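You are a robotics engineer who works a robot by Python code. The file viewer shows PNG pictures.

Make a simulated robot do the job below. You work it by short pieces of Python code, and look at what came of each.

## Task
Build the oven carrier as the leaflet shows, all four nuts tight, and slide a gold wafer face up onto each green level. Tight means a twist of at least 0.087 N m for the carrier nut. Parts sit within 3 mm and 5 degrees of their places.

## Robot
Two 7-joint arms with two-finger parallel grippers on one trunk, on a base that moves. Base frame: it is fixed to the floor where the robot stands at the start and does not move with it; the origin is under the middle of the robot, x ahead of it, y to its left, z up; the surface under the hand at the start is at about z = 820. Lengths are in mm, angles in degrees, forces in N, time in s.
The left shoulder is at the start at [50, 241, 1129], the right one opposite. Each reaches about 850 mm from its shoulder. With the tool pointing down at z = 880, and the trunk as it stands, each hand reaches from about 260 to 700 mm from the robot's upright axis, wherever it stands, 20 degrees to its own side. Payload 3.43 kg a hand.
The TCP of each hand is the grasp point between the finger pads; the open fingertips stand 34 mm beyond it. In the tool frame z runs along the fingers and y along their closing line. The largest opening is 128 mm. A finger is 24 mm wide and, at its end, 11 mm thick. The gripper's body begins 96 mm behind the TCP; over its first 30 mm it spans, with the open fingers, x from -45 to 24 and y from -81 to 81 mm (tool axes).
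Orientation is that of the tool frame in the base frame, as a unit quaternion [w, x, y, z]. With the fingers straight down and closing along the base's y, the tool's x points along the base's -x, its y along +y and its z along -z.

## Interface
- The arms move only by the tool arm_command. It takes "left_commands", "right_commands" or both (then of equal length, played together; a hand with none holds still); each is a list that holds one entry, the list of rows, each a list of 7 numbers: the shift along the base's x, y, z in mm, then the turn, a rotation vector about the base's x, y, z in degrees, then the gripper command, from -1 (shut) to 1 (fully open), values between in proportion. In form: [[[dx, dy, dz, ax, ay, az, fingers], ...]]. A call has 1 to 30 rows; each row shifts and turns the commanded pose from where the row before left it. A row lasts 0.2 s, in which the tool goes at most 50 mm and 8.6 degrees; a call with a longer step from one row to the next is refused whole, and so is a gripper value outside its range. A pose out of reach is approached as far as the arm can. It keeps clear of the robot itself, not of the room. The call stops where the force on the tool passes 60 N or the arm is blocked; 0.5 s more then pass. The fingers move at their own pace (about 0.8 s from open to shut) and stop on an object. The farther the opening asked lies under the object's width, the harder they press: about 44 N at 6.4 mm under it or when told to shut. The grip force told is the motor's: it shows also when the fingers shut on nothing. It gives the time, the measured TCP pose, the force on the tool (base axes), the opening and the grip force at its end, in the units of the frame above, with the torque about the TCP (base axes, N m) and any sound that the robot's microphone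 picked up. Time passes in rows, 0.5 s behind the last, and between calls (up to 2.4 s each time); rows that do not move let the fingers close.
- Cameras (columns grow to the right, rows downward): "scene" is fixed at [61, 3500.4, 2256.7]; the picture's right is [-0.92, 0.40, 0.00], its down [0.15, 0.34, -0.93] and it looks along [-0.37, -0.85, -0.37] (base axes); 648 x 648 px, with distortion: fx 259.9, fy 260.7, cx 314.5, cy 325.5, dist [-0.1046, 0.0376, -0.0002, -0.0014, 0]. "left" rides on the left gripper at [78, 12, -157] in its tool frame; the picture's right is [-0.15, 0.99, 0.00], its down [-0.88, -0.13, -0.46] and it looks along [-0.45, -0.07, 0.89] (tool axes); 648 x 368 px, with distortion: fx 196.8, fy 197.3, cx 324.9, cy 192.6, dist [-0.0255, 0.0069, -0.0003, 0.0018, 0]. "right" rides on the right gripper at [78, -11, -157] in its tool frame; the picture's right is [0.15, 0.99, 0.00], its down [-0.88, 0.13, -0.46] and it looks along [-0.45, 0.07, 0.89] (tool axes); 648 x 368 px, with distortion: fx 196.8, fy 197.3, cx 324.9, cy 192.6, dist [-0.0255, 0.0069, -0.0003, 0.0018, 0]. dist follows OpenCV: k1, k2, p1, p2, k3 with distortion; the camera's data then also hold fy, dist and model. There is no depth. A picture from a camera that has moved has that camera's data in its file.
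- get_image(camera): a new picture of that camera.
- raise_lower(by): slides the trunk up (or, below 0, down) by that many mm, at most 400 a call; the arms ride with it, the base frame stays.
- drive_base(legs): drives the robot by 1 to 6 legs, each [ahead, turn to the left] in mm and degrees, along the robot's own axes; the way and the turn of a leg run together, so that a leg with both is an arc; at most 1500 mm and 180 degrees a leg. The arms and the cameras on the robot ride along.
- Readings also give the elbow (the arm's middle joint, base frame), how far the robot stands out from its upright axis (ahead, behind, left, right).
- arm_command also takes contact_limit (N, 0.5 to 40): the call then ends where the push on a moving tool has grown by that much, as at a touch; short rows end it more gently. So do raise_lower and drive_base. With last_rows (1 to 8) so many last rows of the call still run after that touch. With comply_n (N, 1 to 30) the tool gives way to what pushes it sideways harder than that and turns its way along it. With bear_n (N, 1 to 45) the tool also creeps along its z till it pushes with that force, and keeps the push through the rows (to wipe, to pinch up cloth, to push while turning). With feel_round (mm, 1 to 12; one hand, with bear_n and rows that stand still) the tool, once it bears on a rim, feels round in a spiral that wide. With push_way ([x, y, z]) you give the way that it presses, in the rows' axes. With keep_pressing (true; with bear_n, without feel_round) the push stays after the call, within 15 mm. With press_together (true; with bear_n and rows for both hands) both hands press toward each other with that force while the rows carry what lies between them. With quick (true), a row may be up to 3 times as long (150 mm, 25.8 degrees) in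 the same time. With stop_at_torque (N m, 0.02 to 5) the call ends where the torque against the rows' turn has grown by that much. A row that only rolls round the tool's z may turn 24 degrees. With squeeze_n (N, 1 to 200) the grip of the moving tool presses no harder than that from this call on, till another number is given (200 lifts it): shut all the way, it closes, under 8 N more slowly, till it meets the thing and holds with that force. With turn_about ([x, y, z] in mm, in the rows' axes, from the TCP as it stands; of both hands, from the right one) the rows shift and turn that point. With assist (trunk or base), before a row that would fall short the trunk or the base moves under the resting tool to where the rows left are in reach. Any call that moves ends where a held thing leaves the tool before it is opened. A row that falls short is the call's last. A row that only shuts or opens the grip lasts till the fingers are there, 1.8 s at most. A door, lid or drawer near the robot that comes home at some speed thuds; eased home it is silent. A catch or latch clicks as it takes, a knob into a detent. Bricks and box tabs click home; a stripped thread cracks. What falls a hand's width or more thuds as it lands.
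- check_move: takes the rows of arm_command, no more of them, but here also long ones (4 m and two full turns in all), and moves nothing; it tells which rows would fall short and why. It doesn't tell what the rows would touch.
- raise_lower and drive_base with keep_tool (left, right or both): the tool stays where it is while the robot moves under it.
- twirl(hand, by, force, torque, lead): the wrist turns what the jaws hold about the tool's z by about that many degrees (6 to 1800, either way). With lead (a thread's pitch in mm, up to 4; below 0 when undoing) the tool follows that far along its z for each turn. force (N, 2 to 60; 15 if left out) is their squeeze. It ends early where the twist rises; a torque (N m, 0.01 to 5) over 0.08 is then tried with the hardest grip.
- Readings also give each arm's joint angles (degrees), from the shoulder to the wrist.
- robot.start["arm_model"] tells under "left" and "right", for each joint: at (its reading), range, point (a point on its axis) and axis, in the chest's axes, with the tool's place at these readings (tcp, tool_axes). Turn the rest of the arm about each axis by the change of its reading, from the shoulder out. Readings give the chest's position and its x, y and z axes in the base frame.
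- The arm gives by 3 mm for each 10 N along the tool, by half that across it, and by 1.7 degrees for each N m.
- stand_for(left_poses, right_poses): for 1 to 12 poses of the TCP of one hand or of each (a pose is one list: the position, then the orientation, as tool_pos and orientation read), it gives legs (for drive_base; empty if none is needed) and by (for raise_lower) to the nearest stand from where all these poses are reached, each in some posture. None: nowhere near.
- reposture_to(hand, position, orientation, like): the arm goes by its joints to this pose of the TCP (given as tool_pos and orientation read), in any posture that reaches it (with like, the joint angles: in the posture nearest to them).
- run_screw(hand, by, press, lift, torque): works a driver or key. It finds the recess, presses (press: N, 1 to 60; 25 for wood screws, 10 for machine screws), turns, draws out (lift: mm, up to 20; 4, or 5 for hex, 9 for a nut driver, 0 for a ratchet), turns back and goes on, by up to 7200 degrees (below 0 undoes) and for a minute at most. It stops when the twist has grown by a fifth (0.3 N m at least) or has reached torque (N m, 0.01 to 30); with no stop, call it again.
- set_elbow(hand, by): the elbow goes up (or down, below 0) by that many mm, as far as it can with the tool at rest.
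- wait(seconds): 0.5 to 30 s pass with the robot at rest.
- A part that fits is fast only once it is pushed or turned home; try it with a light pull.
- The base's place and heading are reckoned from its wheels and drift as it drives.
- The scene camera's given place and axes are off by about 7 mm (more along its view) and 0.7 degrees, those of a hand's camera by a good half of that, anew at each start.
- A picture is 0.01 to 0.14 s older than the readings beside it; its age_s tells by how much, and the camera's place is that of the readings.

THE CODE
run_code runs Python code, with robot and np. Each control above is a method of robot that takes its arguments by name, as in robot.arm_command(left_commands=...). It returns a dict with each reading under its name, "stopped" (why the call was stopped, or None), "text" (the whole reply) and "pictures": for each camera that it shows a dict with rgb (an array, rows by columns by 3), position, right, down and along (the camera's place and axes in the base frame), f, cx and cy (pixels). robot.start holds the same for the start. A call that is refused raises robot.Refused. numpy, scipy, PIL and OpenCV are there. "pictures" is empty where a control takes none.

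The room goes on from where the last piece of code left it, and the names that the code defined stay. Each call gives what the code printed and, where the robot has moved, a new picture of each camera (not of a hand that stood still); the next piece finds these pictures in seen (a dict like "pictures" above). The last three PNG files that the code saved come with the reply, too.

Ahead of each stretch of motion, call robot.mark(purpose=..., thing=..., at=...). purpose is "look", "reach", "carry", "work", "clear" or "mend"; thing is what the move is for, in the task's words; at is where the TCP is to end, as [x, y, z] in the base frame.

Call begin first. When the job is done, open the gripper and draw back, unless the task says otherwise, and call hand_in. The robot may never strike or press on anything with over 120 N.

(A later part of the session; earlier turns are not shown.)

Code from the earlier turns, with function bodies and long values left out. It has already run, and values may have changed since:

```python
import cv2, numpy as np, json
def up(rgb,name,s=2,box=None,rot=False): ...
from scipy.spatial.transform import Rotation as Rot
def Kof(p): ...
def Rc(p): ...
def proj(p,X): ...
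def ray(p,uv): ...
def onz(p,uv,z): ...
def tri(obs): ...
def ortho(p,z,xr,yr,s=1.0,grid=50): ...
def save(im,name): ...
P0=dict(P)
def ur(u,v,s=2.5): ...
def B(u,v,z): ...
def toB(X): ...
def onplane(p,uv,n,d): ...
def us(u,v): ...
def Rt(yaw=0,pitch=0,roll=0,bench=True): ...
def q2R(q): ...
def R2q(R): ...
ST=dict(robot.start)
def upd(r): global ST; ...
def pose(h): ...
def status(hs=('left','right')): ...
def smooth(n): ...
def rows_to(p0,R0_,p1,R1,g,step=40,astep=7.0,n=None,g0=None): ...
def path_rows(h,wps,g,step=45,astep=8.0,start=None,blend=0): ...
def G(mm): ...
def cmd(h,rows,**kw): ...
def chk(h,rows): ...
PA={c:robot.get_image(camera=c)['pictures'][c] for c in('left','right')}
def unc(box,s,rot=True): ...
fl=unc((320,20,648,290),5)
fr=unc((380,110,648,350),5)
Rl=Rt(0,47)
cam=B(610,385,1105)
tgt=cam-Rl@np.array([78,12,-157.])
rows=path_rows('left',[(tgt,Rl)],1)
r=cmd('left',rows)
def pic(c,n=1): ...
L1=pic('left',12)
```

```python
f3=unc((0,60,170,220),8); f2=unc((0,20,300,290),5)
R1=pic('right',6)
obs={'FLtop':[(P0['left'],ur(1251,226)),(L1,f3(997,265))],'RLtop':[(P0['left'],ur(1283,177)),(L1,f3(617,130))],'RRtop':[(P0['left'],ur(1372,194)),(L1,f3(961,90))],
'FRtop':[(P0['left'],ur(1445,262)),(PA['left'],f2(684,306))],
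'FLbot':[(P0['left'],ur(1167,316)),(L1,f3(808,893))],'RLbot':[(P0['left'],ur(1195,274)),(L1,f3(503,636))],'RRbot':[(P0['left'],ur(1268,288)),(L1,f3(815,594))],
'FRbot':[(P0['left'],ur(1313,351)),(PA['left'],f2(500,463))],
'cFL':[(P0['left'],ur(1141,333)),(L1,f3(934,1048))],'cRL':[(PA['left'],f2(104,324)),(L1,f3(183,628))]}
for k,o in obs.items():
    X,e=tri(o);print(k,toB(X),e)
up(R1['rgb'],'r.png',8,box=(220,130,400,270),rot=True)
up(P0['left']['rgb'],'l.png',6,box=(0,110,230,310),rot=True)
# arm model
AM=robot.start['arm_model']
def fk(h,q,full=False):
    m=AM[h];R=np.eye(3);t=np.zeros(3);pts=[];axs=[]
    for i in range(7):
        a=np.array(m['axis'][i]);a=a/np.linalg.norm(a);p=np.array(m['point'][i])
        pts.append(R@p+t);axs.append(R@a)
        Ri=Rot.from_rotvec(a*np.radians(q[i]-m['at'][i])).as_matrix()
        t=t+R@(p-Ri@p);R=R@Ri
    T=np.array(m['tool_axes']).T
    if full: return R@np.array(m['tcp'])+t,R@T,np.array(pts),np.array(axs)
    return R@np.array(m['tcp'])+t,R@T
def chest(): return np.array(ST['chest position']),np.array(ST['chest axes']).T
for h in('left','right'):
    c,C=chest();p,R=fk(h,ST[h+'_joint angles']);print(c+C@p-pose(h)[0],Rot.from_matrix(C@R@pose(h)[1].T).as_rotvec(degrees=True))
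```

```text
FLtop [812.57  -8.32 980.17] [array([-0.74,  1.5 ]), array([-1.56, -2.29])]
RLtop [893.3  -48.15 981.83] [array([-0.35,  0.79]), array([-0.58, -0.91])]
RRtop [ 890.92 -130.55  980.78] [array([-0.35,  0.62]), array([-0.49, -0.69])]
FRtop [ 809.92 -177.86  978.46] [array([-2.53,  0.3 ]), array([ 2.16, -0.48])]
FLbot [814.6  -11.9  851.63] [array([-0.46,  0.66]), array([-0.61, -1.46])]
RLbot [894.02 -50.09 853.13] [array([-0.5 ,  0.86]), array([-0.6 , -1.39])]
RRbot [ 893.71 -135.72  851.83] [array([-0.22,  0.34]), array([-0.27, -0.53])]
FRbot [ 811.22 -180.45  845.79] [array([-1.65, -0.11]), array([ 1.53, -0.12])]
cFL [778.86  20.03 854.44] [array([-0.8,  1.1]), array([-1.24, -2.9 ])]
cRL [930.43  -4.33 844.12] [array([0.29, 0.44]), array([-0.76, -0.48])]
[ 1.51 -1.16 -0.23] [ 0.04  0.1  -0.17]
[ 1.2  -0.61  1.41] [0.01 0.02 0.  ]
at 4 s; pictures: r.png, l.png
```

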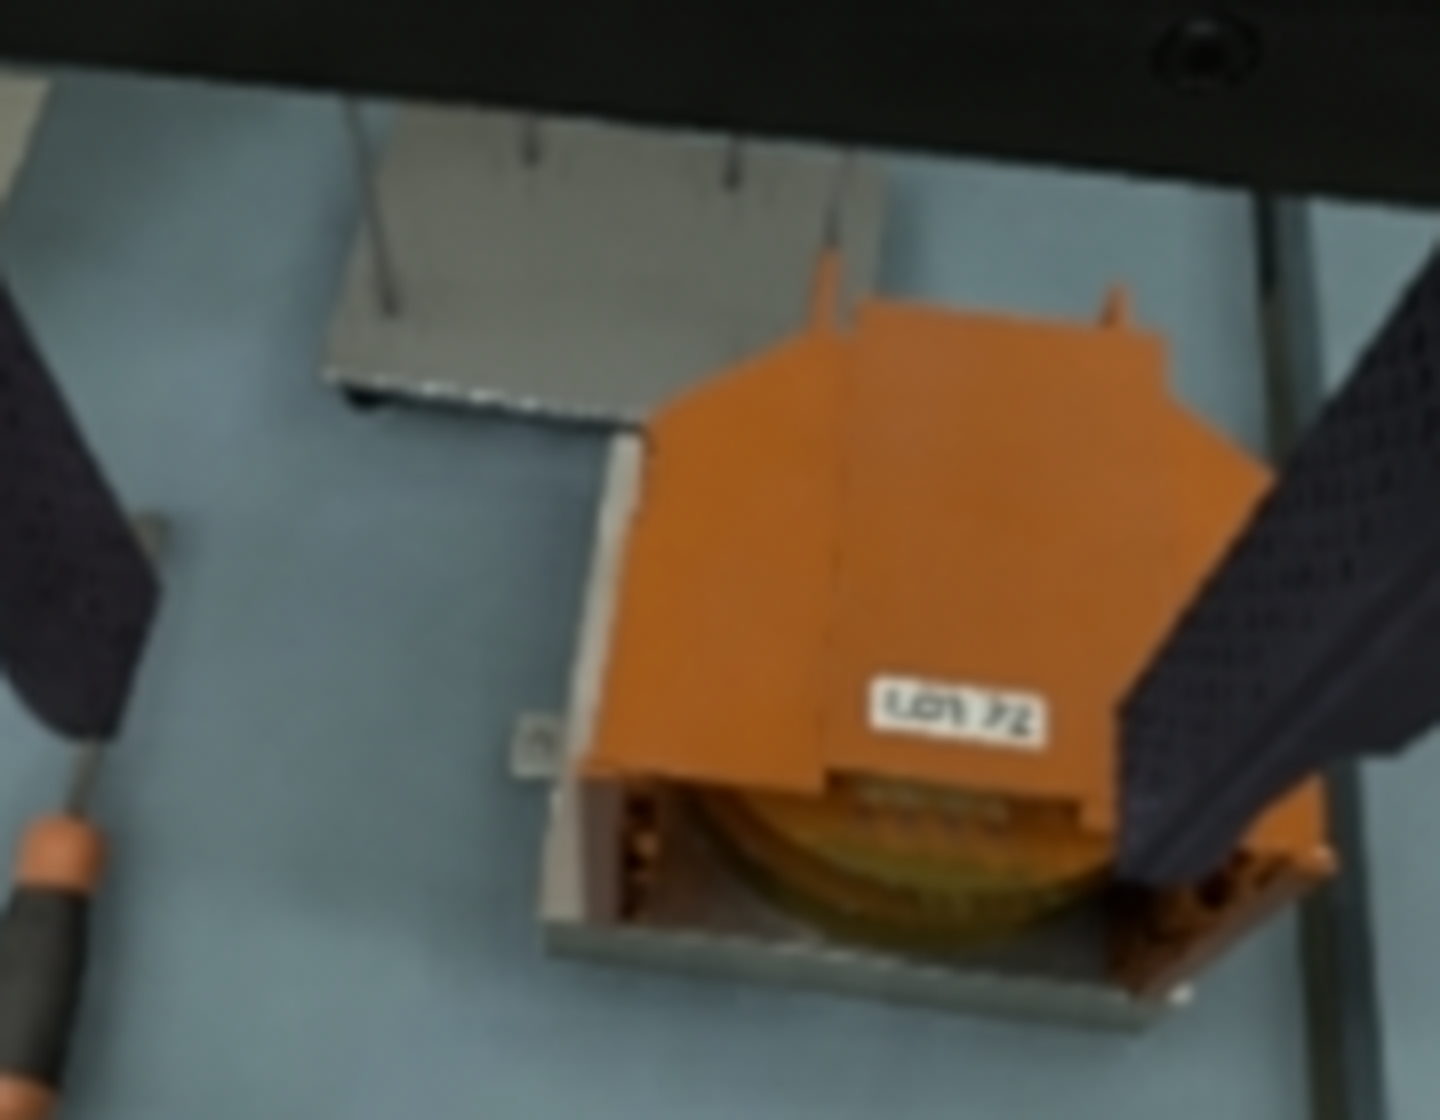

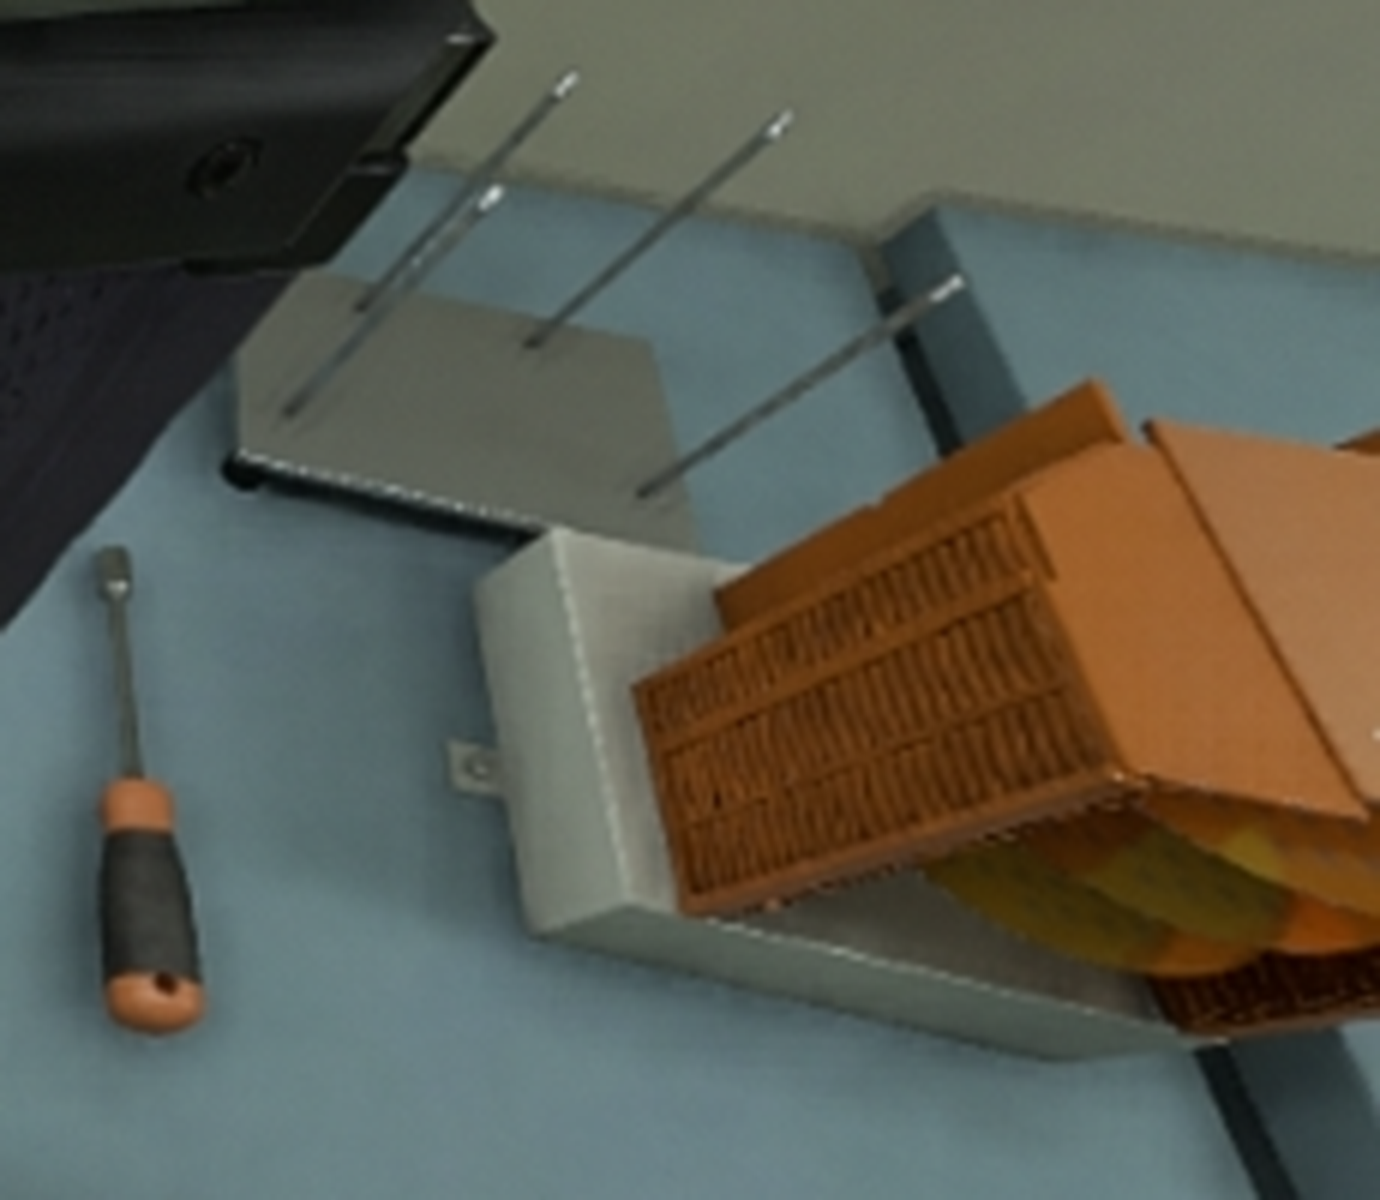

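```python
from scipy.optimize import least_squares
PIC={'P0L':dict(P0['left'],cam='left',st=0),'P0R':dict(P0['right'],cam='right',st=0),'AL':dict(PA['left'],cam='left',st=1),'AR':dict(PA['right'],cam='right',st=1),'L1':dict(L1,st=1),'R1':dict(R1,st=1)}
CAL={'left':np.zeros(6),'right':np.zeros(6)}   # dt (cam axes, mm), drot (cam axes, deg)
DRIFT={0:np.zeros(3),1:np.zeros(3)}
def cor(p,cal=None,dr=None):
    cal=CAL[p['cam']] if cal is None else cal
    R=Rc(p); q=dict(p)
    pos=np.array(p['position'],float)+R.T@cal[:3]
    R2=(R.T@Rot.from_rotvec(cal[3:],degrees=True).as_matrix()).T
    dr=DRIFT.get(p.get('st',-1),np.zeros(3)) if dr is None else dr
    if np.any(dr):
        Z=Rot.from_euler('z',dr[2],degrees=True).as_matrix(); c=B(600,300,0)
        pos=Z@(pos-c)+c+np.array([dr[0],dr[1],0]); R2=R2@Z.T
    q['position']=pos;q['right'],q['down'],q['along']=R2
    return q
def C(n): return cor(PIC[n])
def gray(p): return cv2.cvtColor(p['rgb'].astype(np.uint8),cv2.COLOR_RGB2GRAY).astype(float)
def blob(p,uv,r=3,sign=-1,it=3):
    g=gray(p);uv=np.array(uv,float)
    for _ in range(it):
        yy,xx=np.mgrid[int(uv[1])-r-3:int(uv[1])+r+5,int(uv[0])-r-3:int(uv[0])+r+5]
        d=np.hypot(xx-uv[0],yy-uv[1]);v=g[np.clip(yy,0,367),np.clip(xx,0,647)]
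        m=(d>r)&(d<=r+1.8);A=np.c_[np.ones(m.sum()),xx[m]-uv[0],yy[m]-uv[1]];co=np.linalg.lstsq(A,v[m],rcond=None)[0]
        bg=co[0]+co[1]*(xx-uv[0])+co[2]*(yy-uv[1])
        w=np.clip(sign*(v-bg),0,None)*(d<=r);w=np.clip(w-0.2*w.max(),0,None)
        uv=np.array([(w*xx).sum(),(w*yy).sum()])/w.sum()
    return uv
def tiles(items,name,h=10,s=10,ncol=8):
    T=[]
    for lab,p,uv in items:
        M=np.array([[1/s,0,uv[0]-h],[0,1/s,uv[1]-h]])
        t=cv2.warpAffine(p['rgb'].astype(np.uint8),M,(2*h*s,2*h*s),flags=cv2.INTER_CUBIC|cv2.WARP_INVERSE_MAP)
        c=h*s
        for a,b in[((c-25,c),(c-8,c)),((c+8,c),(c+25,c)),((c,c-25),(c,c-8)),((c,c+8),(c,c+25))]: cv2.line(t,a,b,(255,0,0),1)
        t[c,c]=(255,0,0)
        cv2.putText(t,lab,(2,12),0,0.42,(255,0,255),1);t[0]=0;t[:,0]=0;T.append(t)
    while len(T)%ncol: T.append(np.zeros_like(T[0]))
    save(np.vstack([np.hstack(T[i:i+ncol]) for i in range(0,len(T),ncol)]),name)
OB={}
def add(pt,picn,uv,w=1.): OB.setdefault(pt,{})[picn]=(np.array(uv,float),w)
g0=unc((0,110,230,310),6); g1=unc((220,130,400,270),8)
for k,uv in {'FLtop':(497,189),'RLtop':(573,75),'RRtop':(788,116),'FRtop':(958,281),'FLbot':(288,414),'RLbot':(360,307),'RRbot':(529,346),'FRbot':(641,494),'cFL':(240,453),'cRR':(651,341),'tab':(476,767),'plRL':(556,529),'plFL':(628,901)}.items(): add(k,'P0L',g0(*uv))
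for k,uv in {'FLtop':(997,267),'RLtop':(617,132),'RRtop':(961,92),'FLbot':(808,893),'RLbot':(503,636),'RRbot':(815,594),'cFL':(934,1048),'cRL':(183,628)}.items(): add(k,'L1',f3(*uv))
for k,uv in {'FRtop':(682,308),'FRbot':(500,463),'cRL':(104,324),'cFR':(565,517),'tab':(459,809),'plRL':(445,565),'plFL':(630,977),'casTR':(1092,448),'casTL':(884,479),'casFL':(1001,966)}.items(): add(k,'AL',f2(*uv))
for k,uv in {'FLbot':(391,310),'RLbot':(531,160),'RRbot':(731,183),'cFL':(321,372),'tab':(542,742),'plRL':(614,430),'plFL':(541,917),'casTL':(861,302),'casTR':(1160,332),'casFL':(585,770)}.items(): add(k,'R1',g1(*uv),0.7)
for n,a,b in [('col1top',(691,858),(503,551)),('col2top',(468,889),(382,539)),('col3top',(232,922),(264,525)),
  ('trayFL',(236,1250),(254,767)),('trayFR',(964,1130),(661,822)),('trayBR',(1000,828),(764,655)),('plateBL',(1260,957),(881,776)),('plateFL',(1139,1301),(713,945))]:
    ua,ub=fl(*a),fr(*b)
    if 'col' in n: ua=blob(PIC['AL'],ua,3);ub=blob(PIC['AR'],ub,2)
    add(n,'AL',ua,2 if 'col' in n else 1);add(n,'AR',ub,2 if 'col' in n else .7)
fL=unc((120,0,530,260),4)
add('col1top','L1',blob(PIC['L1'],fL(380,1003),7),2)
for n,d in {'hBL':{'AL':fl(1280,1011),'AR':fr(876,810),'P0L':ur(854,393),'P0R':ur(689,295)},
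            'hFL':{'AL':fl(1298,1287),'AR':fr(807,967),'P0L':ur(842,470),'P0R':ur(649,344)},
            'hFR':{'AL':(346,19.5),'AR':fr(915,1041),'P0L':ur(911,516),'P0R':ur(682,387)},
            'hBR':{'AL':(316,68),'AR':fr(1085,937),'P0R':ur(757,371)}}.items():
    for k,uv in d.items(): add(n,k,blob(PIC[k],uv,3),3)
add('trayFR','P0L',ur(741,387));add('trayBR','P0L',ur(771,308));add('plateBL','P0L',ur(852,377));add('plateFL','P0L',ur(787,455));add('plateBL','P0R',ur(693,285),.7)
add('plateFR','P0L',ur(955,564));add('plateFR','P0R',ur(694,425),.7);add('plateFR','AR',fr(974,1129),.7)
add('plateBR','P0R',ur(775,374),.7);add('plateBR','AR',fr(1131,925),.7);add('plateBR','AL',(305.5,76))
add('tab','P0R',ur(971,418),.5)
add('leafBR','AL',fl(1589,685));add('leafBR','L1',fL(1568,904));add('leafTL','AL',fl(78,134));add('leafTL','L1',fL(208,161))
add('leafx1','AL',fl(907,607));add('leafx1','L1',fL(641,719));add('leafx1','AR',fr(717,479),.7)
add('leafx2','AL',fl(801,426));add('leafx2','L1',fL(620,433))
XP={}
def BA(pts=None,fix=1,verbose=True,sig=0.3):
    global XP
    names=[k for k in (pts or OB) if len(OB[k])>=2]
    sts=[s for s in DRIFT if s!=fix]
    X0=np.array([tri([(C(n),o[0]) for n,o in OB[k].items()])[0] for k in names])
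    by={}
    for i,k in enumerate(names):
        for n,o in OB[k].items(): by.setdefault(n,[]).append((i,o[0],o[1]))
    by={n:(np.array([a[0] for a in v]),np.array([a[1] for a in v]),np.array([a[2] for a in v])) for n,v in by.items()}
    def unp(x):
        return {'left':x[:6],'right':x[6:12]},{**{fix:np.zeros(3)},**{s:x[12+3*i:15+3*i] for i,s in enumerate(sts)}},x[12+3*len(sts):].reshape(-1,3)
    def res(x,det=False):
        cal,dr,X=unp(x);r=[];D={}
        for n,(I,uv,w) in by.items():
            p=cor(PIC[n],cal[PIC[n]['cam']],dr[PIC[n]['st']]);e=proj(p,X[I])-uv;D[n]=e
            r.append((e*np.minimum(w,2)[:,None]/sig).ravel())
        for h in cal: r.append(cal[h]/np.array([2.5,2.5,3.5,.3,.3,.3]))
        for s in sts: r.append(dr[s]/np.array([10,10,1.]))
        return D if det else np.concatenate(r)
    x0=np.r_[CAL['left'],CAL['right'],np.concatenate([DRIFT[s] for s in sts]),X0.ravel()]
    S=least_squares(res,x0,loss='soft_l1',f_scale=2.)
    cal,dr,X=unp(S.x);CAL.update(cal);DRIFT.update(dr);XP.update(dict(zip(names,X)))
    sd=np.sqrt(np.diag(np.linalg.pinv(S.jac.T@S.jac)))
    print('cal',CAL,'\nsd',sd[:12],'\ndrift',DRIFT)
    D=res(S.x,True)
    for n in D: print(n,'rms',np.sqrt((D[n]**2).mean()).round(2),[(names[i],e) for i,e in zip(by[n][0],D[n]) if np.abs(e).max()>0.9])
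    if verbose:
        for k in names: print(k,toB(XP[k]))
BA()
```

```text
cal {'left': array([-2.57, -2.99, -6.18, -0.09,  0.24, -0.25]), 'right': array([ 1.89, -0.4 , -2.61,  0.09,  0.16,  0.52])} 
sd [2.13 0.89 0.57 0.12 0.07 0.11 2.08 1.76 1.46 0.13 0.09 0.11] 
drift {0: array([ 2.2 , -7.63, -0.94]), 1: array([0., 0., 0.])}
P0L rms 0.16 []
L1 rms 0.07 []
AL rms 0.16 []
R1 rms 0.25 []
P0R rms 0.42 [('tab', array([-1.42,  0.17]))]
AR rms 0.25 []
FLtop [816.72 -22.62 978.62]
RLtop [901.77 -66.66 978.45]
RRtop [ 898.65 -151.11  977.6 ]
FRtop [ 808.87 -186.59  978.37]
FLbot [816.41 -23.36 847.28]
RLbot [901.35 -66.44 847.23]
RRbot [ 898.04 -150.62  846.69]
FRbot [ 809.23 -186.91  846.96]
cFL [784.93  -0.15 845.17]
tab [ 650.74 -105.45  825.02]
plRL [ 752.62 -118.71  870.99]
plFL [ 576.99 -119.14  868.31]
cRL [927.82  -5.55 844.52]
casTR [ 717.25 -271.48 1002.13]
casTL [ 717.53 -191.14 1001.78]
casFL [ 576.15 -134.41  997.77]
col1top [703.21 467.12 951.73]
col2top [703.82 536.38 952.3 ]
col3top [704.64 605.59 952.78]
trayFL [611.71 704.8  828.91]
trayFR [608.91 438.92 824.4 ]
trayBR [726.93 437.98 826.16]
plateBL [655.37 321.02 822.41]
plateFL [542.04 366.35 822.58]
hBL [633.28 312.47 824.68]
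hFL [537.77 306.38 824.34]
hFR [507.39 228.24 824.26]
hBR [573.79 158.94 824.23]
plateFR [470.45 180.07 823.9 ]
plateBR [585.3  137.47 820.75]
leafBR [751.8  164.26 827.17]
leafTL [ 906.74  581.2  1086.82]
leafx1 [802.72 440.68 907.78]
leafx2 [846.12 439.18 984.61]
at 4 s; pictures: none, as the robot has not moved
```

```python
def hpic(c,name,n=4,st=None):
    p=pic(c,n);p['st']=STN if st is None else st;PIC[name]=p;return cor(p)
STN=1
Rg=Rt(-2.4,22); grasp=B(900,-108.7,935)
pre=grasp-Rg[:,2]*100
rows=path_rows('right',[(pre,Rg)],G(112))
test=rows+rows_to(pre,Rg,grasp,Rg,G(112))
print(toB(pre),len(rows),chk('right',test))
# same hand, seen from the later stand (130,390): set-down pose
off=np.array([199-130,38-390,-100])
p,R=pose('right')
for pt in [(548,500,935),(548,500,1000)]:
    t=B(*(np.array(pt)+off)); print(pt,robot.check_move(right_commands=[[[*map(float,t-p),*map(float,Rot.from_matrix(Rt(0,22)@R.T).as_rotvec(degrees=True)),1]]])['text'])
c=C('AR');print('edge',toB(onz(c,[(236,65),(440,96),(640,129)],820)))
robot.mark(purpose='reach',thing='carrier base (its two rear rods)',at=list(map(float,grasp)))
r=cmd('right',rows);status()
c=hpic('right','R2');up(c['rgb'],'r.png',4,box=(150,40,500,270),rot=True)
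```

```text
[ 862.57 -107.13 1027.72] 11 every row is in reach
(548, 500, 935) every row is in reach
(548, 500, 1000) every row is in reach
edge [[ 410.49 -360.06  820.  ]
 [ 412.4   123.83  820.  ]
 [ 419.3   676.01  820.  ]]
left B [ 774.77  371.99 1055.2 ] z [ 0.73  0.   -0.68] x [-0.68  0.   -0.73] F [1.09 0.26 0.6 ] M [0.03, 0.01, 0.01] open 127.9 gf 0.0 q [109.4, 70.1, -96.4, 113.3, -113.6, 65.4, -130.5]
right B [ 864.98 -105.75 1028.  ] z [ 0.37 -0.02 -0.93] x [-0.93  0.04 -0.37] F [-0.69 -0.41 -1.1 ] M [-0.01, -0.01, 0.03] open 112.3 gf 0.0 q [108.5, 17.2, -102.0, 58.8, -86.5, 77.9, -137.0]
t 6.7 stopped None base [198.2, -44.7, -24.0] chest [202.6, -43.7, 1130.1]
at 7 s; pictures: scene, right, r.png
```

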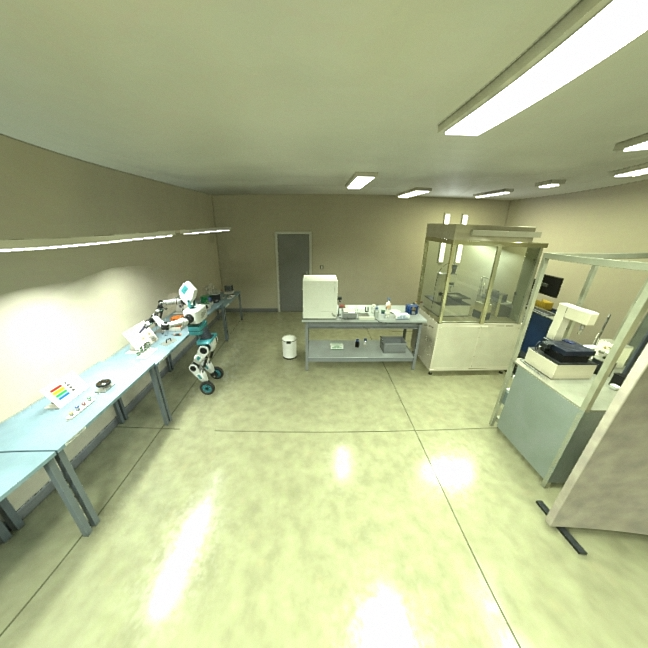

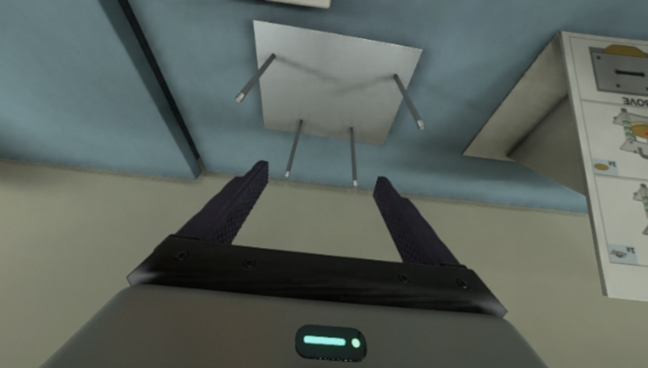

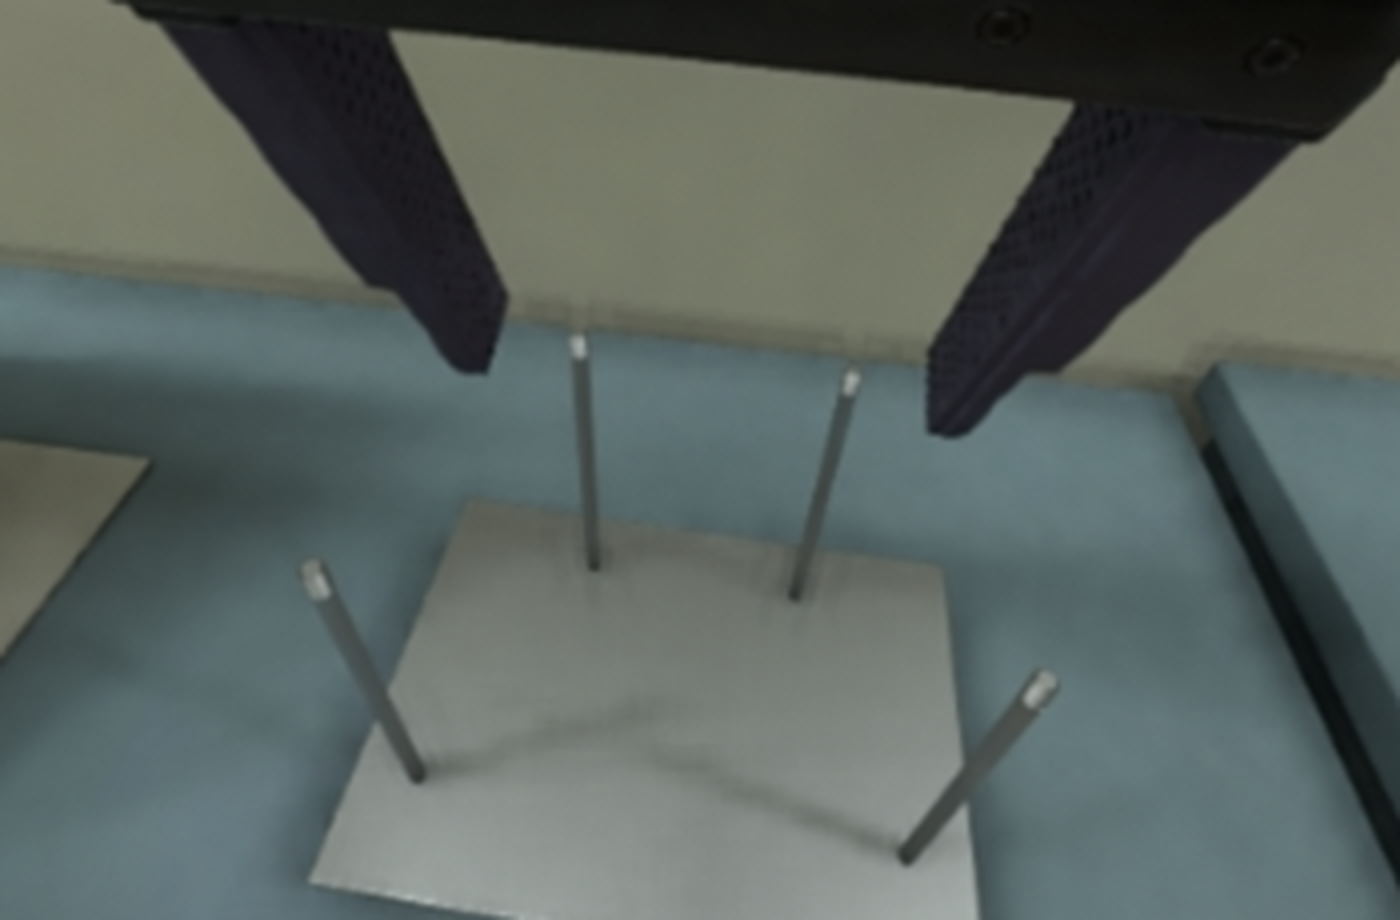

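```python
h=unc((150,40,500,270),4)
for k,uv in {'FLtop':(312,567),'RLtop':(578,338),'RRtop':(852,373),'FRtop':(1047,680),'FLbot':(418,775),'RLbot':(593,567),'RRbot':(795,596),'FRbot':(906,857),'cFL':(308,880),'cRL':(468,498),'cRR':(941,567)}.items(): add(k,'R2',h(*uv))
add('cFR','R2',(252.3,19.5),.7)
PN={}
def cor(p,cal=None,dr=None,pn=None):
    cal=CAL[p['cam']] if cal is None else cal
    pn=p.get('pn',np.zeros(6)) if pn is None else pn
    R=Rc(p); q=dict(p)
    pos=np.array(p['position'],float)+R.T@cal[:3]+pn[:3]
    R2=(Rot.from_rotvec(pn[3:],degrees=True).as_matrix()@R.T@Rot.from_rotvec(cal[3:],degrees=True).as_matrix()).T
    dr=DRIFT.get(p.get('st',-1),np.zeros(3)) if dr is None else dr
    if np.any(dr):
        Z=Rot.from_euler('z',dr[2],degrees=True).as_matrix(); c=B(600,300,0)
        pos=Z@(pos-c)+c+np.array([dr[0],dr[1],0]); R2=R2@Z.T
    q['position']=pos;q['right'],q['down'],q['along']=R2
    return q
from scipy.sparse import lil_matrix
EXTRA=[]
def BA(pts=None,fix=None,show=(),sig=0.3,pnsig=(0.6,0.06)):
    fix=STN if fix is None else fix
    names=[k for k in (pts or OB) if len(OB[k])>=2]
    sts=[s for s in DRIFT if s!=fix]
    X0=np.array([tri([(C(n),o[0]) for n,o in OB[k].items()])[0] for k in names])
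    by={}
    for i,k in enumerate(names):
        for n,o in OB[k].items(): by.setdefault(n,[]).append((i,o[0],o[1]))
    by={n:(np.array([a[0] for a in v]),np.array([a[1] for a in v]),np.array([a[2] for a in v])) for n,v in by.items()}
    pn=list(by);n0=12+3*len(sts);n1=n0+6*len(pn)
    def unp(x):
        return {'left':x[:6],'right':x[6:12]},{**{fix:np.zeros(3)},**{s:x[12+3*i:15+3*i] for i,s in enumerate(sts)}},x[n0:n1].reshape(-1,6),x[n1:].reshape(-1,3)
    def res(x,det=False):
        cal,dr,N,X=unp(x);r=[];D={}
        for j,(n,(I,uv,w)) in enumerate(by.items()):
            p=cor(PIC[n],cal[PIC[n]['cam']],dr[PIC[n]['st']],N[j]);e=proj(p,X[I])-uv;D[n]=e
            r.append((e*np.minimum(w,2)[:,None]/sig).ravel())
        for h in cal: r.append(cal[h]/np.array([2.5,2.5,3.5,.35,.35,.35]))
        for s in sts: r.append(dr[s]/np.array([15,15,1.5]))
        r.append((N/np.repeat(pnsig,3)).ravel())
        for f in EXTRA: r.append(f(cal,dict(zip(names,X))))
        return D if det else np.concatenate(r)
    x0=np.r_[CAL['left'],CAL['right'],np.concatenate([DRIFT[s] for s in sts]),np.concatenate([PIC[n].get('pn',np.zeros(6)) for n in pn]),X0.ravel()]
    S=least_squares(res,x0,loss='soft_l1',f_scale=2.,max_nfev=25)
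    cal,dr,N,X=unp(S.x);CAL.update(cal);DRIFT.update(dr);XP.update(dict(zip(names,X)))
    for j,n in enumerate(pn): PIC[n]['pn']=N[j].copy()
    sd=np.sqrt(np.diag(np.linalg.pinv(S.jac.T@S.jac)))
    print('cal',CAL,'\nsd',sd[:12],'\ndrift',DRIFT)
    D=res(S.x,True)
    for n in D: print(n,'rms',np.sqrt((D[n]**2).mean()).round(2),'pn',PIC[n]['pn'],[(names[i],e) for i,e in zip(by[n][0],D[n]) if np.abs(e).max()>0.9])
    for k in show:
        if k in names: i=names.index(k);print(k,toB(XP[k]),'sd',sd[n1+3*i:n1+3*i+3])
RODS=['FLtop','RLtop','RRtop','FRtop','FLbot','RLbot','RRbot','FRbot']
BA(show=RODS+['cFL','cFR','cRL','cRR','hBL','hFR'])
for n in ('L1','R1','R2'):
    p=PIC[n];print(n,p['tR'].T@(p['position']-p['tp']),(Rc(p)@p['tR']).round(4).tolist())
up(PIC['R2']['rgb'],'r.png',8,box=(220,140,440,260))
up(PIC['L1']['rgb'],'l.png',7,box=(210,140,450,270))
```

```text
cal {'left': array([-2.17, -2.65, -5.73, -0.21,  0.28, -0.23]), 'right': array([ 1.71, -1.59, -2.92, -0.15,  0.1 ,  0.42])} 
sd [2.1  1.18 1.37 0.15 0.09 0.12 2.06 1.45 1.61 0.13 0.11 0.14] 
drift {0: array([ 1.16, -7.94, -0.93]), 1: array([0., 0., 0.])}
P0L rms 0.16 pn [0.17 0.15 0.29 0.01 0.   0.01] []
L1 rms 0.11 pn [ 0.12 -0.09 -0.4   0.03  0.   -0.01] []
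R2 rms 0.14 pn [-0.19  0.04 -0.02 -0.01 -0.02  0.02] []
AL rms 0.17 pn [-0.25 -0.1   0.14 -0.02 -0.02  0.02] []
R1 rms 0.3 pn [ 0.03  0.06 -0.11  0.02  0.01  0.01] []
P0R rms 0.33 pn [-0.17 -0.16  0.05 -0.02  0.02 -0.01] [('tab', array([-1.08,  0.11]))]
AR rms 0.24 pn [ 0.3   0.11  0.04  0.   -0.02 -0.03] []
FLtop [818.42 -23.04 978.51] sd [1.58 1.97 1.63]
RLtop [903.   -66.95 977.94] sd [1.66 2.03 1.71]
RRtop [ 899.73 -150.86  977.55] sd [1.69 2.14 1.86]
FRtop [ 812.21 -188.8   976.74] sd [1.69 2.24 1.98]
FLbot [817.95 -23.18 847.04] sd [1.77 2.02 1.89]
RLbot [903.   -66.72 846.6 ] sd [1.84 2.08 2.  ]
RRbot [ 899.93 -151.24  845.97] sd [1.86 2.17 2.16]
FRbot [ 811.48 -188.12  845.39] sd [1.87 2.22 2.3 ]
cFL [785.96   0.71 845.29] sd [1.76 2.03 1.84]
cFR [ 777.75 -210.08  842.45] sd [1.89 2.46 3.03]
cRL [929.71  -5.35 844.83] sd [1.87 2.07 1.95]
cRR [ 920.24 -214.39  846.02] sd [2.12 2.58 2.54]
hBL [634.94 313.15 823.38] sd [1.92 2.24 1.98]
hFR [508.69 228.59 822.42] sd [1.92 2.25 2.01]
L1 [  76.66   11.76 -156.31] [[-0.1487, 0.9889, 0.0009], [-0.8816, -0.1322, -0.4531], [-0.4479, -0.0682, 0.8915]]
R1 [  79.13  -11.98 -157.59] [[0.147, 0.9891, 0.0002], [-0.8797, 0.1308, -0.4573], [-0.4523, 0.067, 0.8893]]
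R2 [  77.88  -12.58 -156.57] [[0.1457, 0.9893, -0.0006], [-0.8805, 0.1294, -0.4561], [-0.4512, 0.067, 0.8899]]
at 7 s; pictures: r.png, l.png
```

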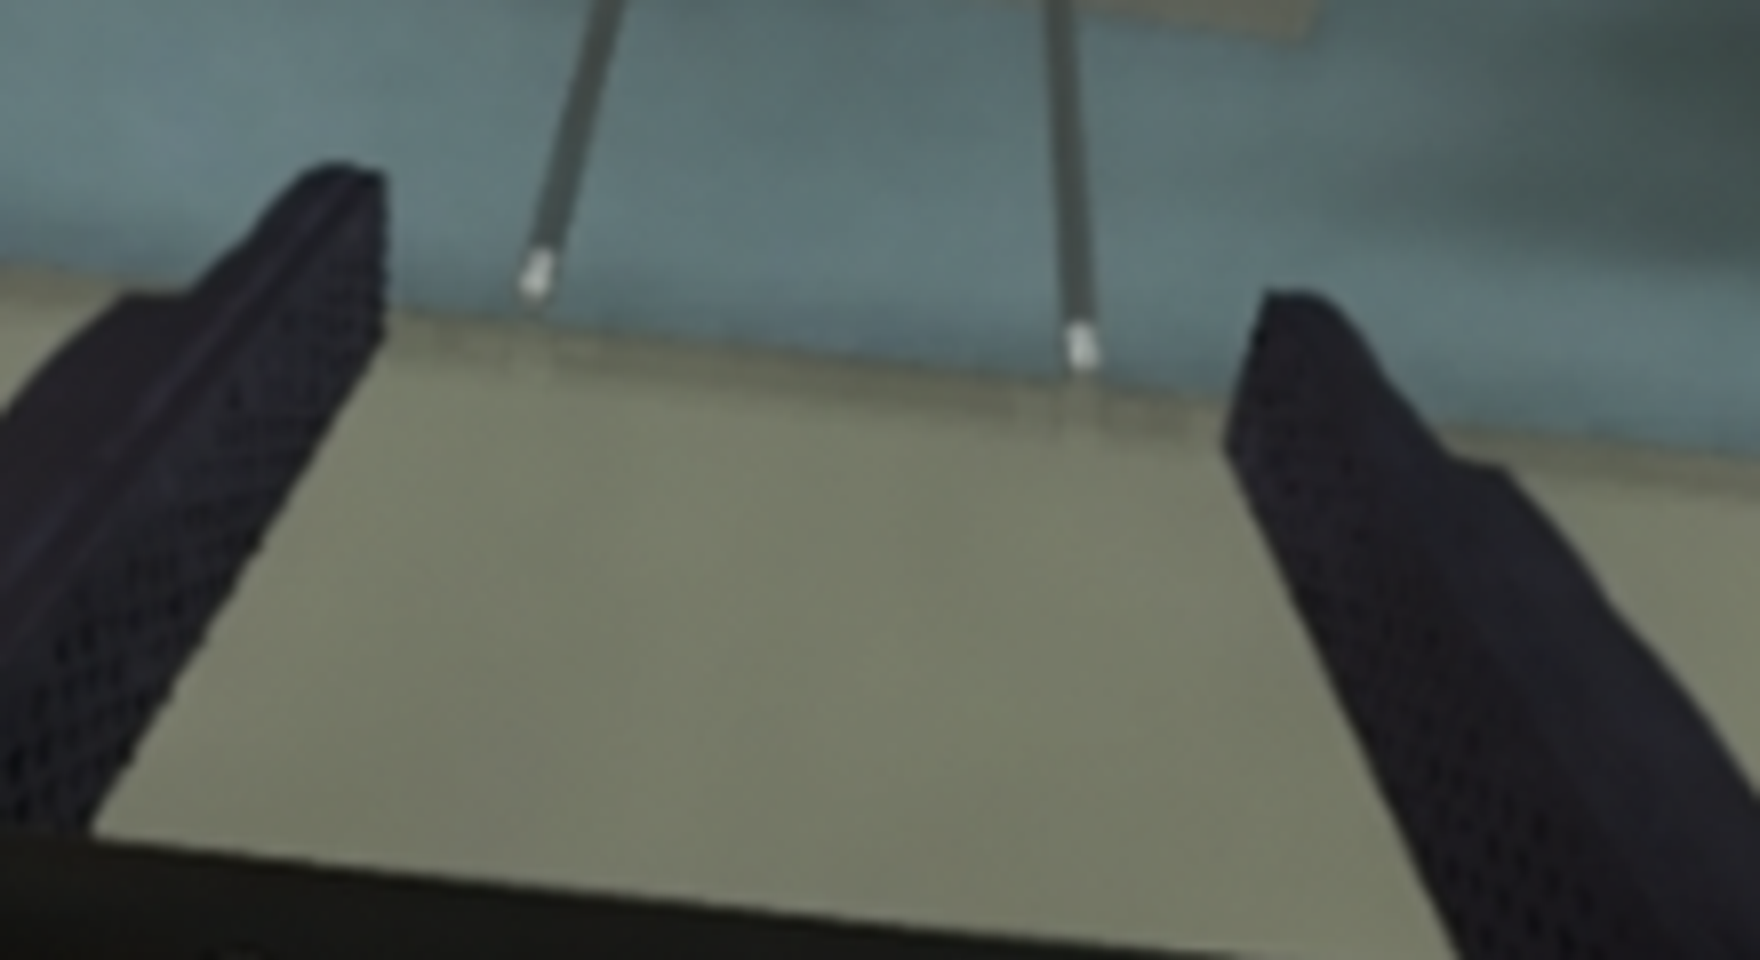

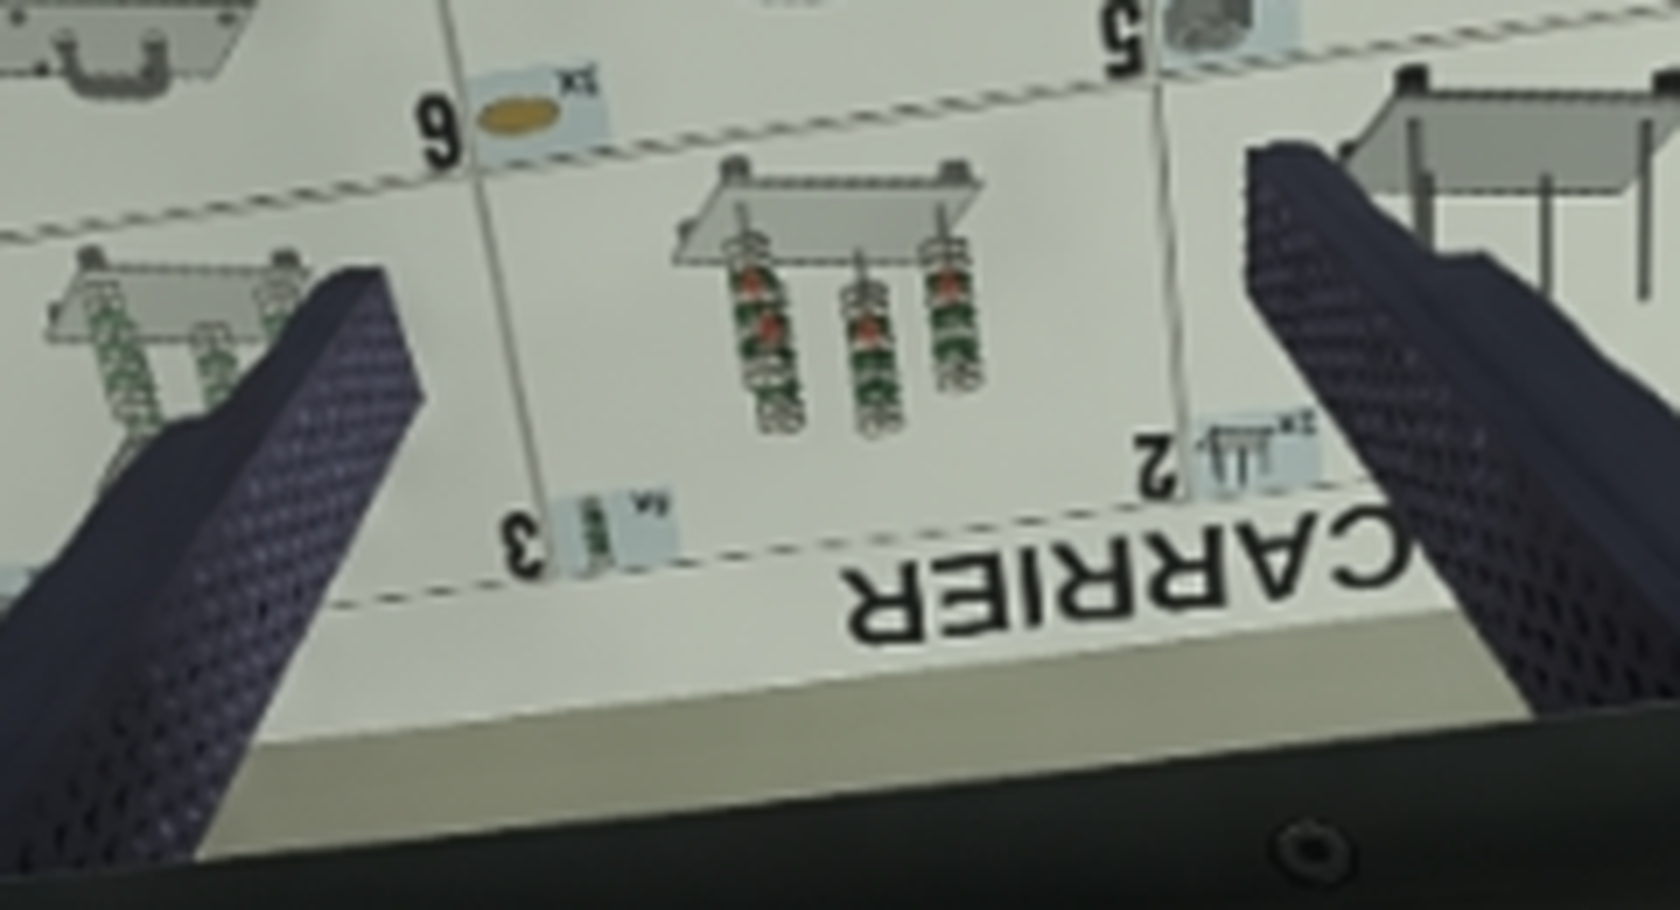

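```python
def mount(h):
    s=1 if h=='left' else -1
    al=np.array([-0.4522,-0.0668*s,0.8894]);al/=np.linalg.norm(al)
    ri=np.cross(al,[0,0,1.]);ri/=np.linalg.norm(ri)
    if ri[1]<0: ri=-ri
    return np.array([78,11.5*s,-157.]),np.array([ri,np.cross(al,ri),al])
print(mount('left'))
def toolcam(h,cal=None):
    t,M=mount(h);p=dict(P0[h]);p.update(position=t,right=M[0],down=M[1],along=M[2],cam=h,st=-1)
    return cor(p,cal)
def toolof(p):
    # tool pose that belongs to a raw picture (pose noise and drift corrected)
    q=cor(p,np.zeros(6));t,M=mount(p['cam']);R=Rc(q).T@M
    return q['position']-R@t,R
a=unc((210,140,450,270),7,False);b=unc((220,140,440,260),8,False)
FT={'left':[(127.9,[a(384,267),a(1246,149),a(425,398),a(1247,292)])],'right':[(112.3,[b(386,173),b(1266,290),b(386,340),b(1224,450)])]}
def tipc(o,w=12,z=34): return np.array([[w,-o/2,z],[w,o/2,z],[-w,-o/2,z],[-w,o/2,z]])
for hh in FT:
    o,uv=FT[hh][0]
    print(hh,'nominal',(proj(toolcam(hh,np.zeros(6)),tipc(o))-uv).tolist()); print('cal',(proj(toolcam(hh),tipc(o))-uv).round(2).tolist())
    print(onz(toolcam(hh),uv,34))
```

```text
(array([  78. ,   11.5, -157. ]), array([[-0.15,  0.99,  0.  ],
       [-0.88, -0.13, -0.46],
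       [-0.45, -0.07,  0.89]]))
left nominal [[-1.7197154089880655, -3.7723887450628126], [-1.0344873805989323, -4.445532905281709], [-1.307110124484268, -2.2956025773624447], [-1.0511251423233716, -2.905100956640098]]
cal [[0.97, -1.79], [-1.55, -1.31], [1.01, -0.92], [-1.71, -0.55]]
[[ 10.13 -65.57  34.  ]
 [ 10.37  65.54  34.  ]
 [-12.99 -65.4   34.  ]
 [-12.92  65.79  34.  ]]
right nominal [[3.48246973992849, -3.6109359908205363], [2.2478888801975927, -2.9451821763273074], [2.934719747895201, -2.6619042420341543], [1.5247326971473285, -2.6003015458404377]]
cal [[1.97, -1.67], [-0.62, -2.05], [1.65, -1.11], [-1.01, -2.02]]
[[  9.95 -58.13  34.  ]
 [  9.83  57.41  34.  ]
 [-13.55 -57.9   34.  ]
 [-14.32  57.9   34.  ]]
at 7 s; pictures: none, as the robot has not moved
```

```python
CMD={'right':(pre.copy(),Rg.copy()),'left':(tgt.copy(),Rl.copy())}
def go(h,wps,g,step=45,astep=8.0,hold=0,tail=None,check=False,**kw):
    rows=path_rows(h,wps,g,step,astep,start=pose(h))
    rows+=[[0,0,0,0,0,0,rows[-1][6]]]*hold+(tail or [])
    if check: return chk(h,rows)
    return cmd(h,rows,**kw)
grasp=B(901,-108.9,935)
r=go('right',[(grasp,Rg)],G(108),step=30,contact_limit=None) if False else go('right',[(grasp,Rg)],G(108),step=30)
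status(['right'])
if not r['stopped']:
    r=cmd('right',[[0,0,0,0,0,0,-1]],squeeze_n=32);status(['right'])
    if 80<ST['right_opening']<95:
        robot.mark(purpose='carry',thing='carrier base',at=list(map(float,B(548,500,935))))
        r=cmd('right',[[0,0,4,0,0,0,-1],[0,0,8,0,0,0,-1],[0,0,12,0,0,0,-1],[0,0,12,0,0,0,-1]]);status(['right'])
c=hpic('left','L2');up(c['rgb'],'l.png',6,box=(0,40,200,260),rot=True)
```

```text
right B [ 898.43 -109.36  934.8 ] z [ 0.38 -0.01 -0.93] x [-0.93  0.04 -0.38] F [-0.18 -0.84 -0.2 ] M [-0.02, 0.0, 0.01] open 107.9 gf 0.0 q [98.3, 14.0, -103.9, 50.5, -90.0, 68.5, -140.1]
t 8.1 stopped None base [198.2, -44.7, -24.0] chest [202.7, -43.7, 1130.1]
right B [ 899.41 -109.37  933.7 ] z [ 0.38 -0.01 -0.93] x [-0.92  0.04 -0.38] F [0.66 3.23 0.8 ] M [-0.03, -0.01, -0.04] open 89.6 gf 26.0 q [98.3, 13.7, -103.9, 50.2, -90.1, 68.5, -140.1]
t 10.0 stopped None base [198.2, -44.7, -24.0] chest [202.9, -43.6, 1130.1]
right B [ 898.66 -111.66  969.6 ] z [ 0.39 -0.01 -0.92] x [-0.92  0.04 -0.39] F [  0.73  -1.43 -14.1 ] M [-0.16, -0.03, 0.01] open 89.3 gf 26.1 q [101.5, 14.3, -102.7, 50.8, -89.3, 71.4, -140.7]
t 11.3 stopped None base [198.2, -44.7, -24.0] chest [203.2, -43.4, 1129.9]
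at 11 s; pictures: scene, right, l.png
```

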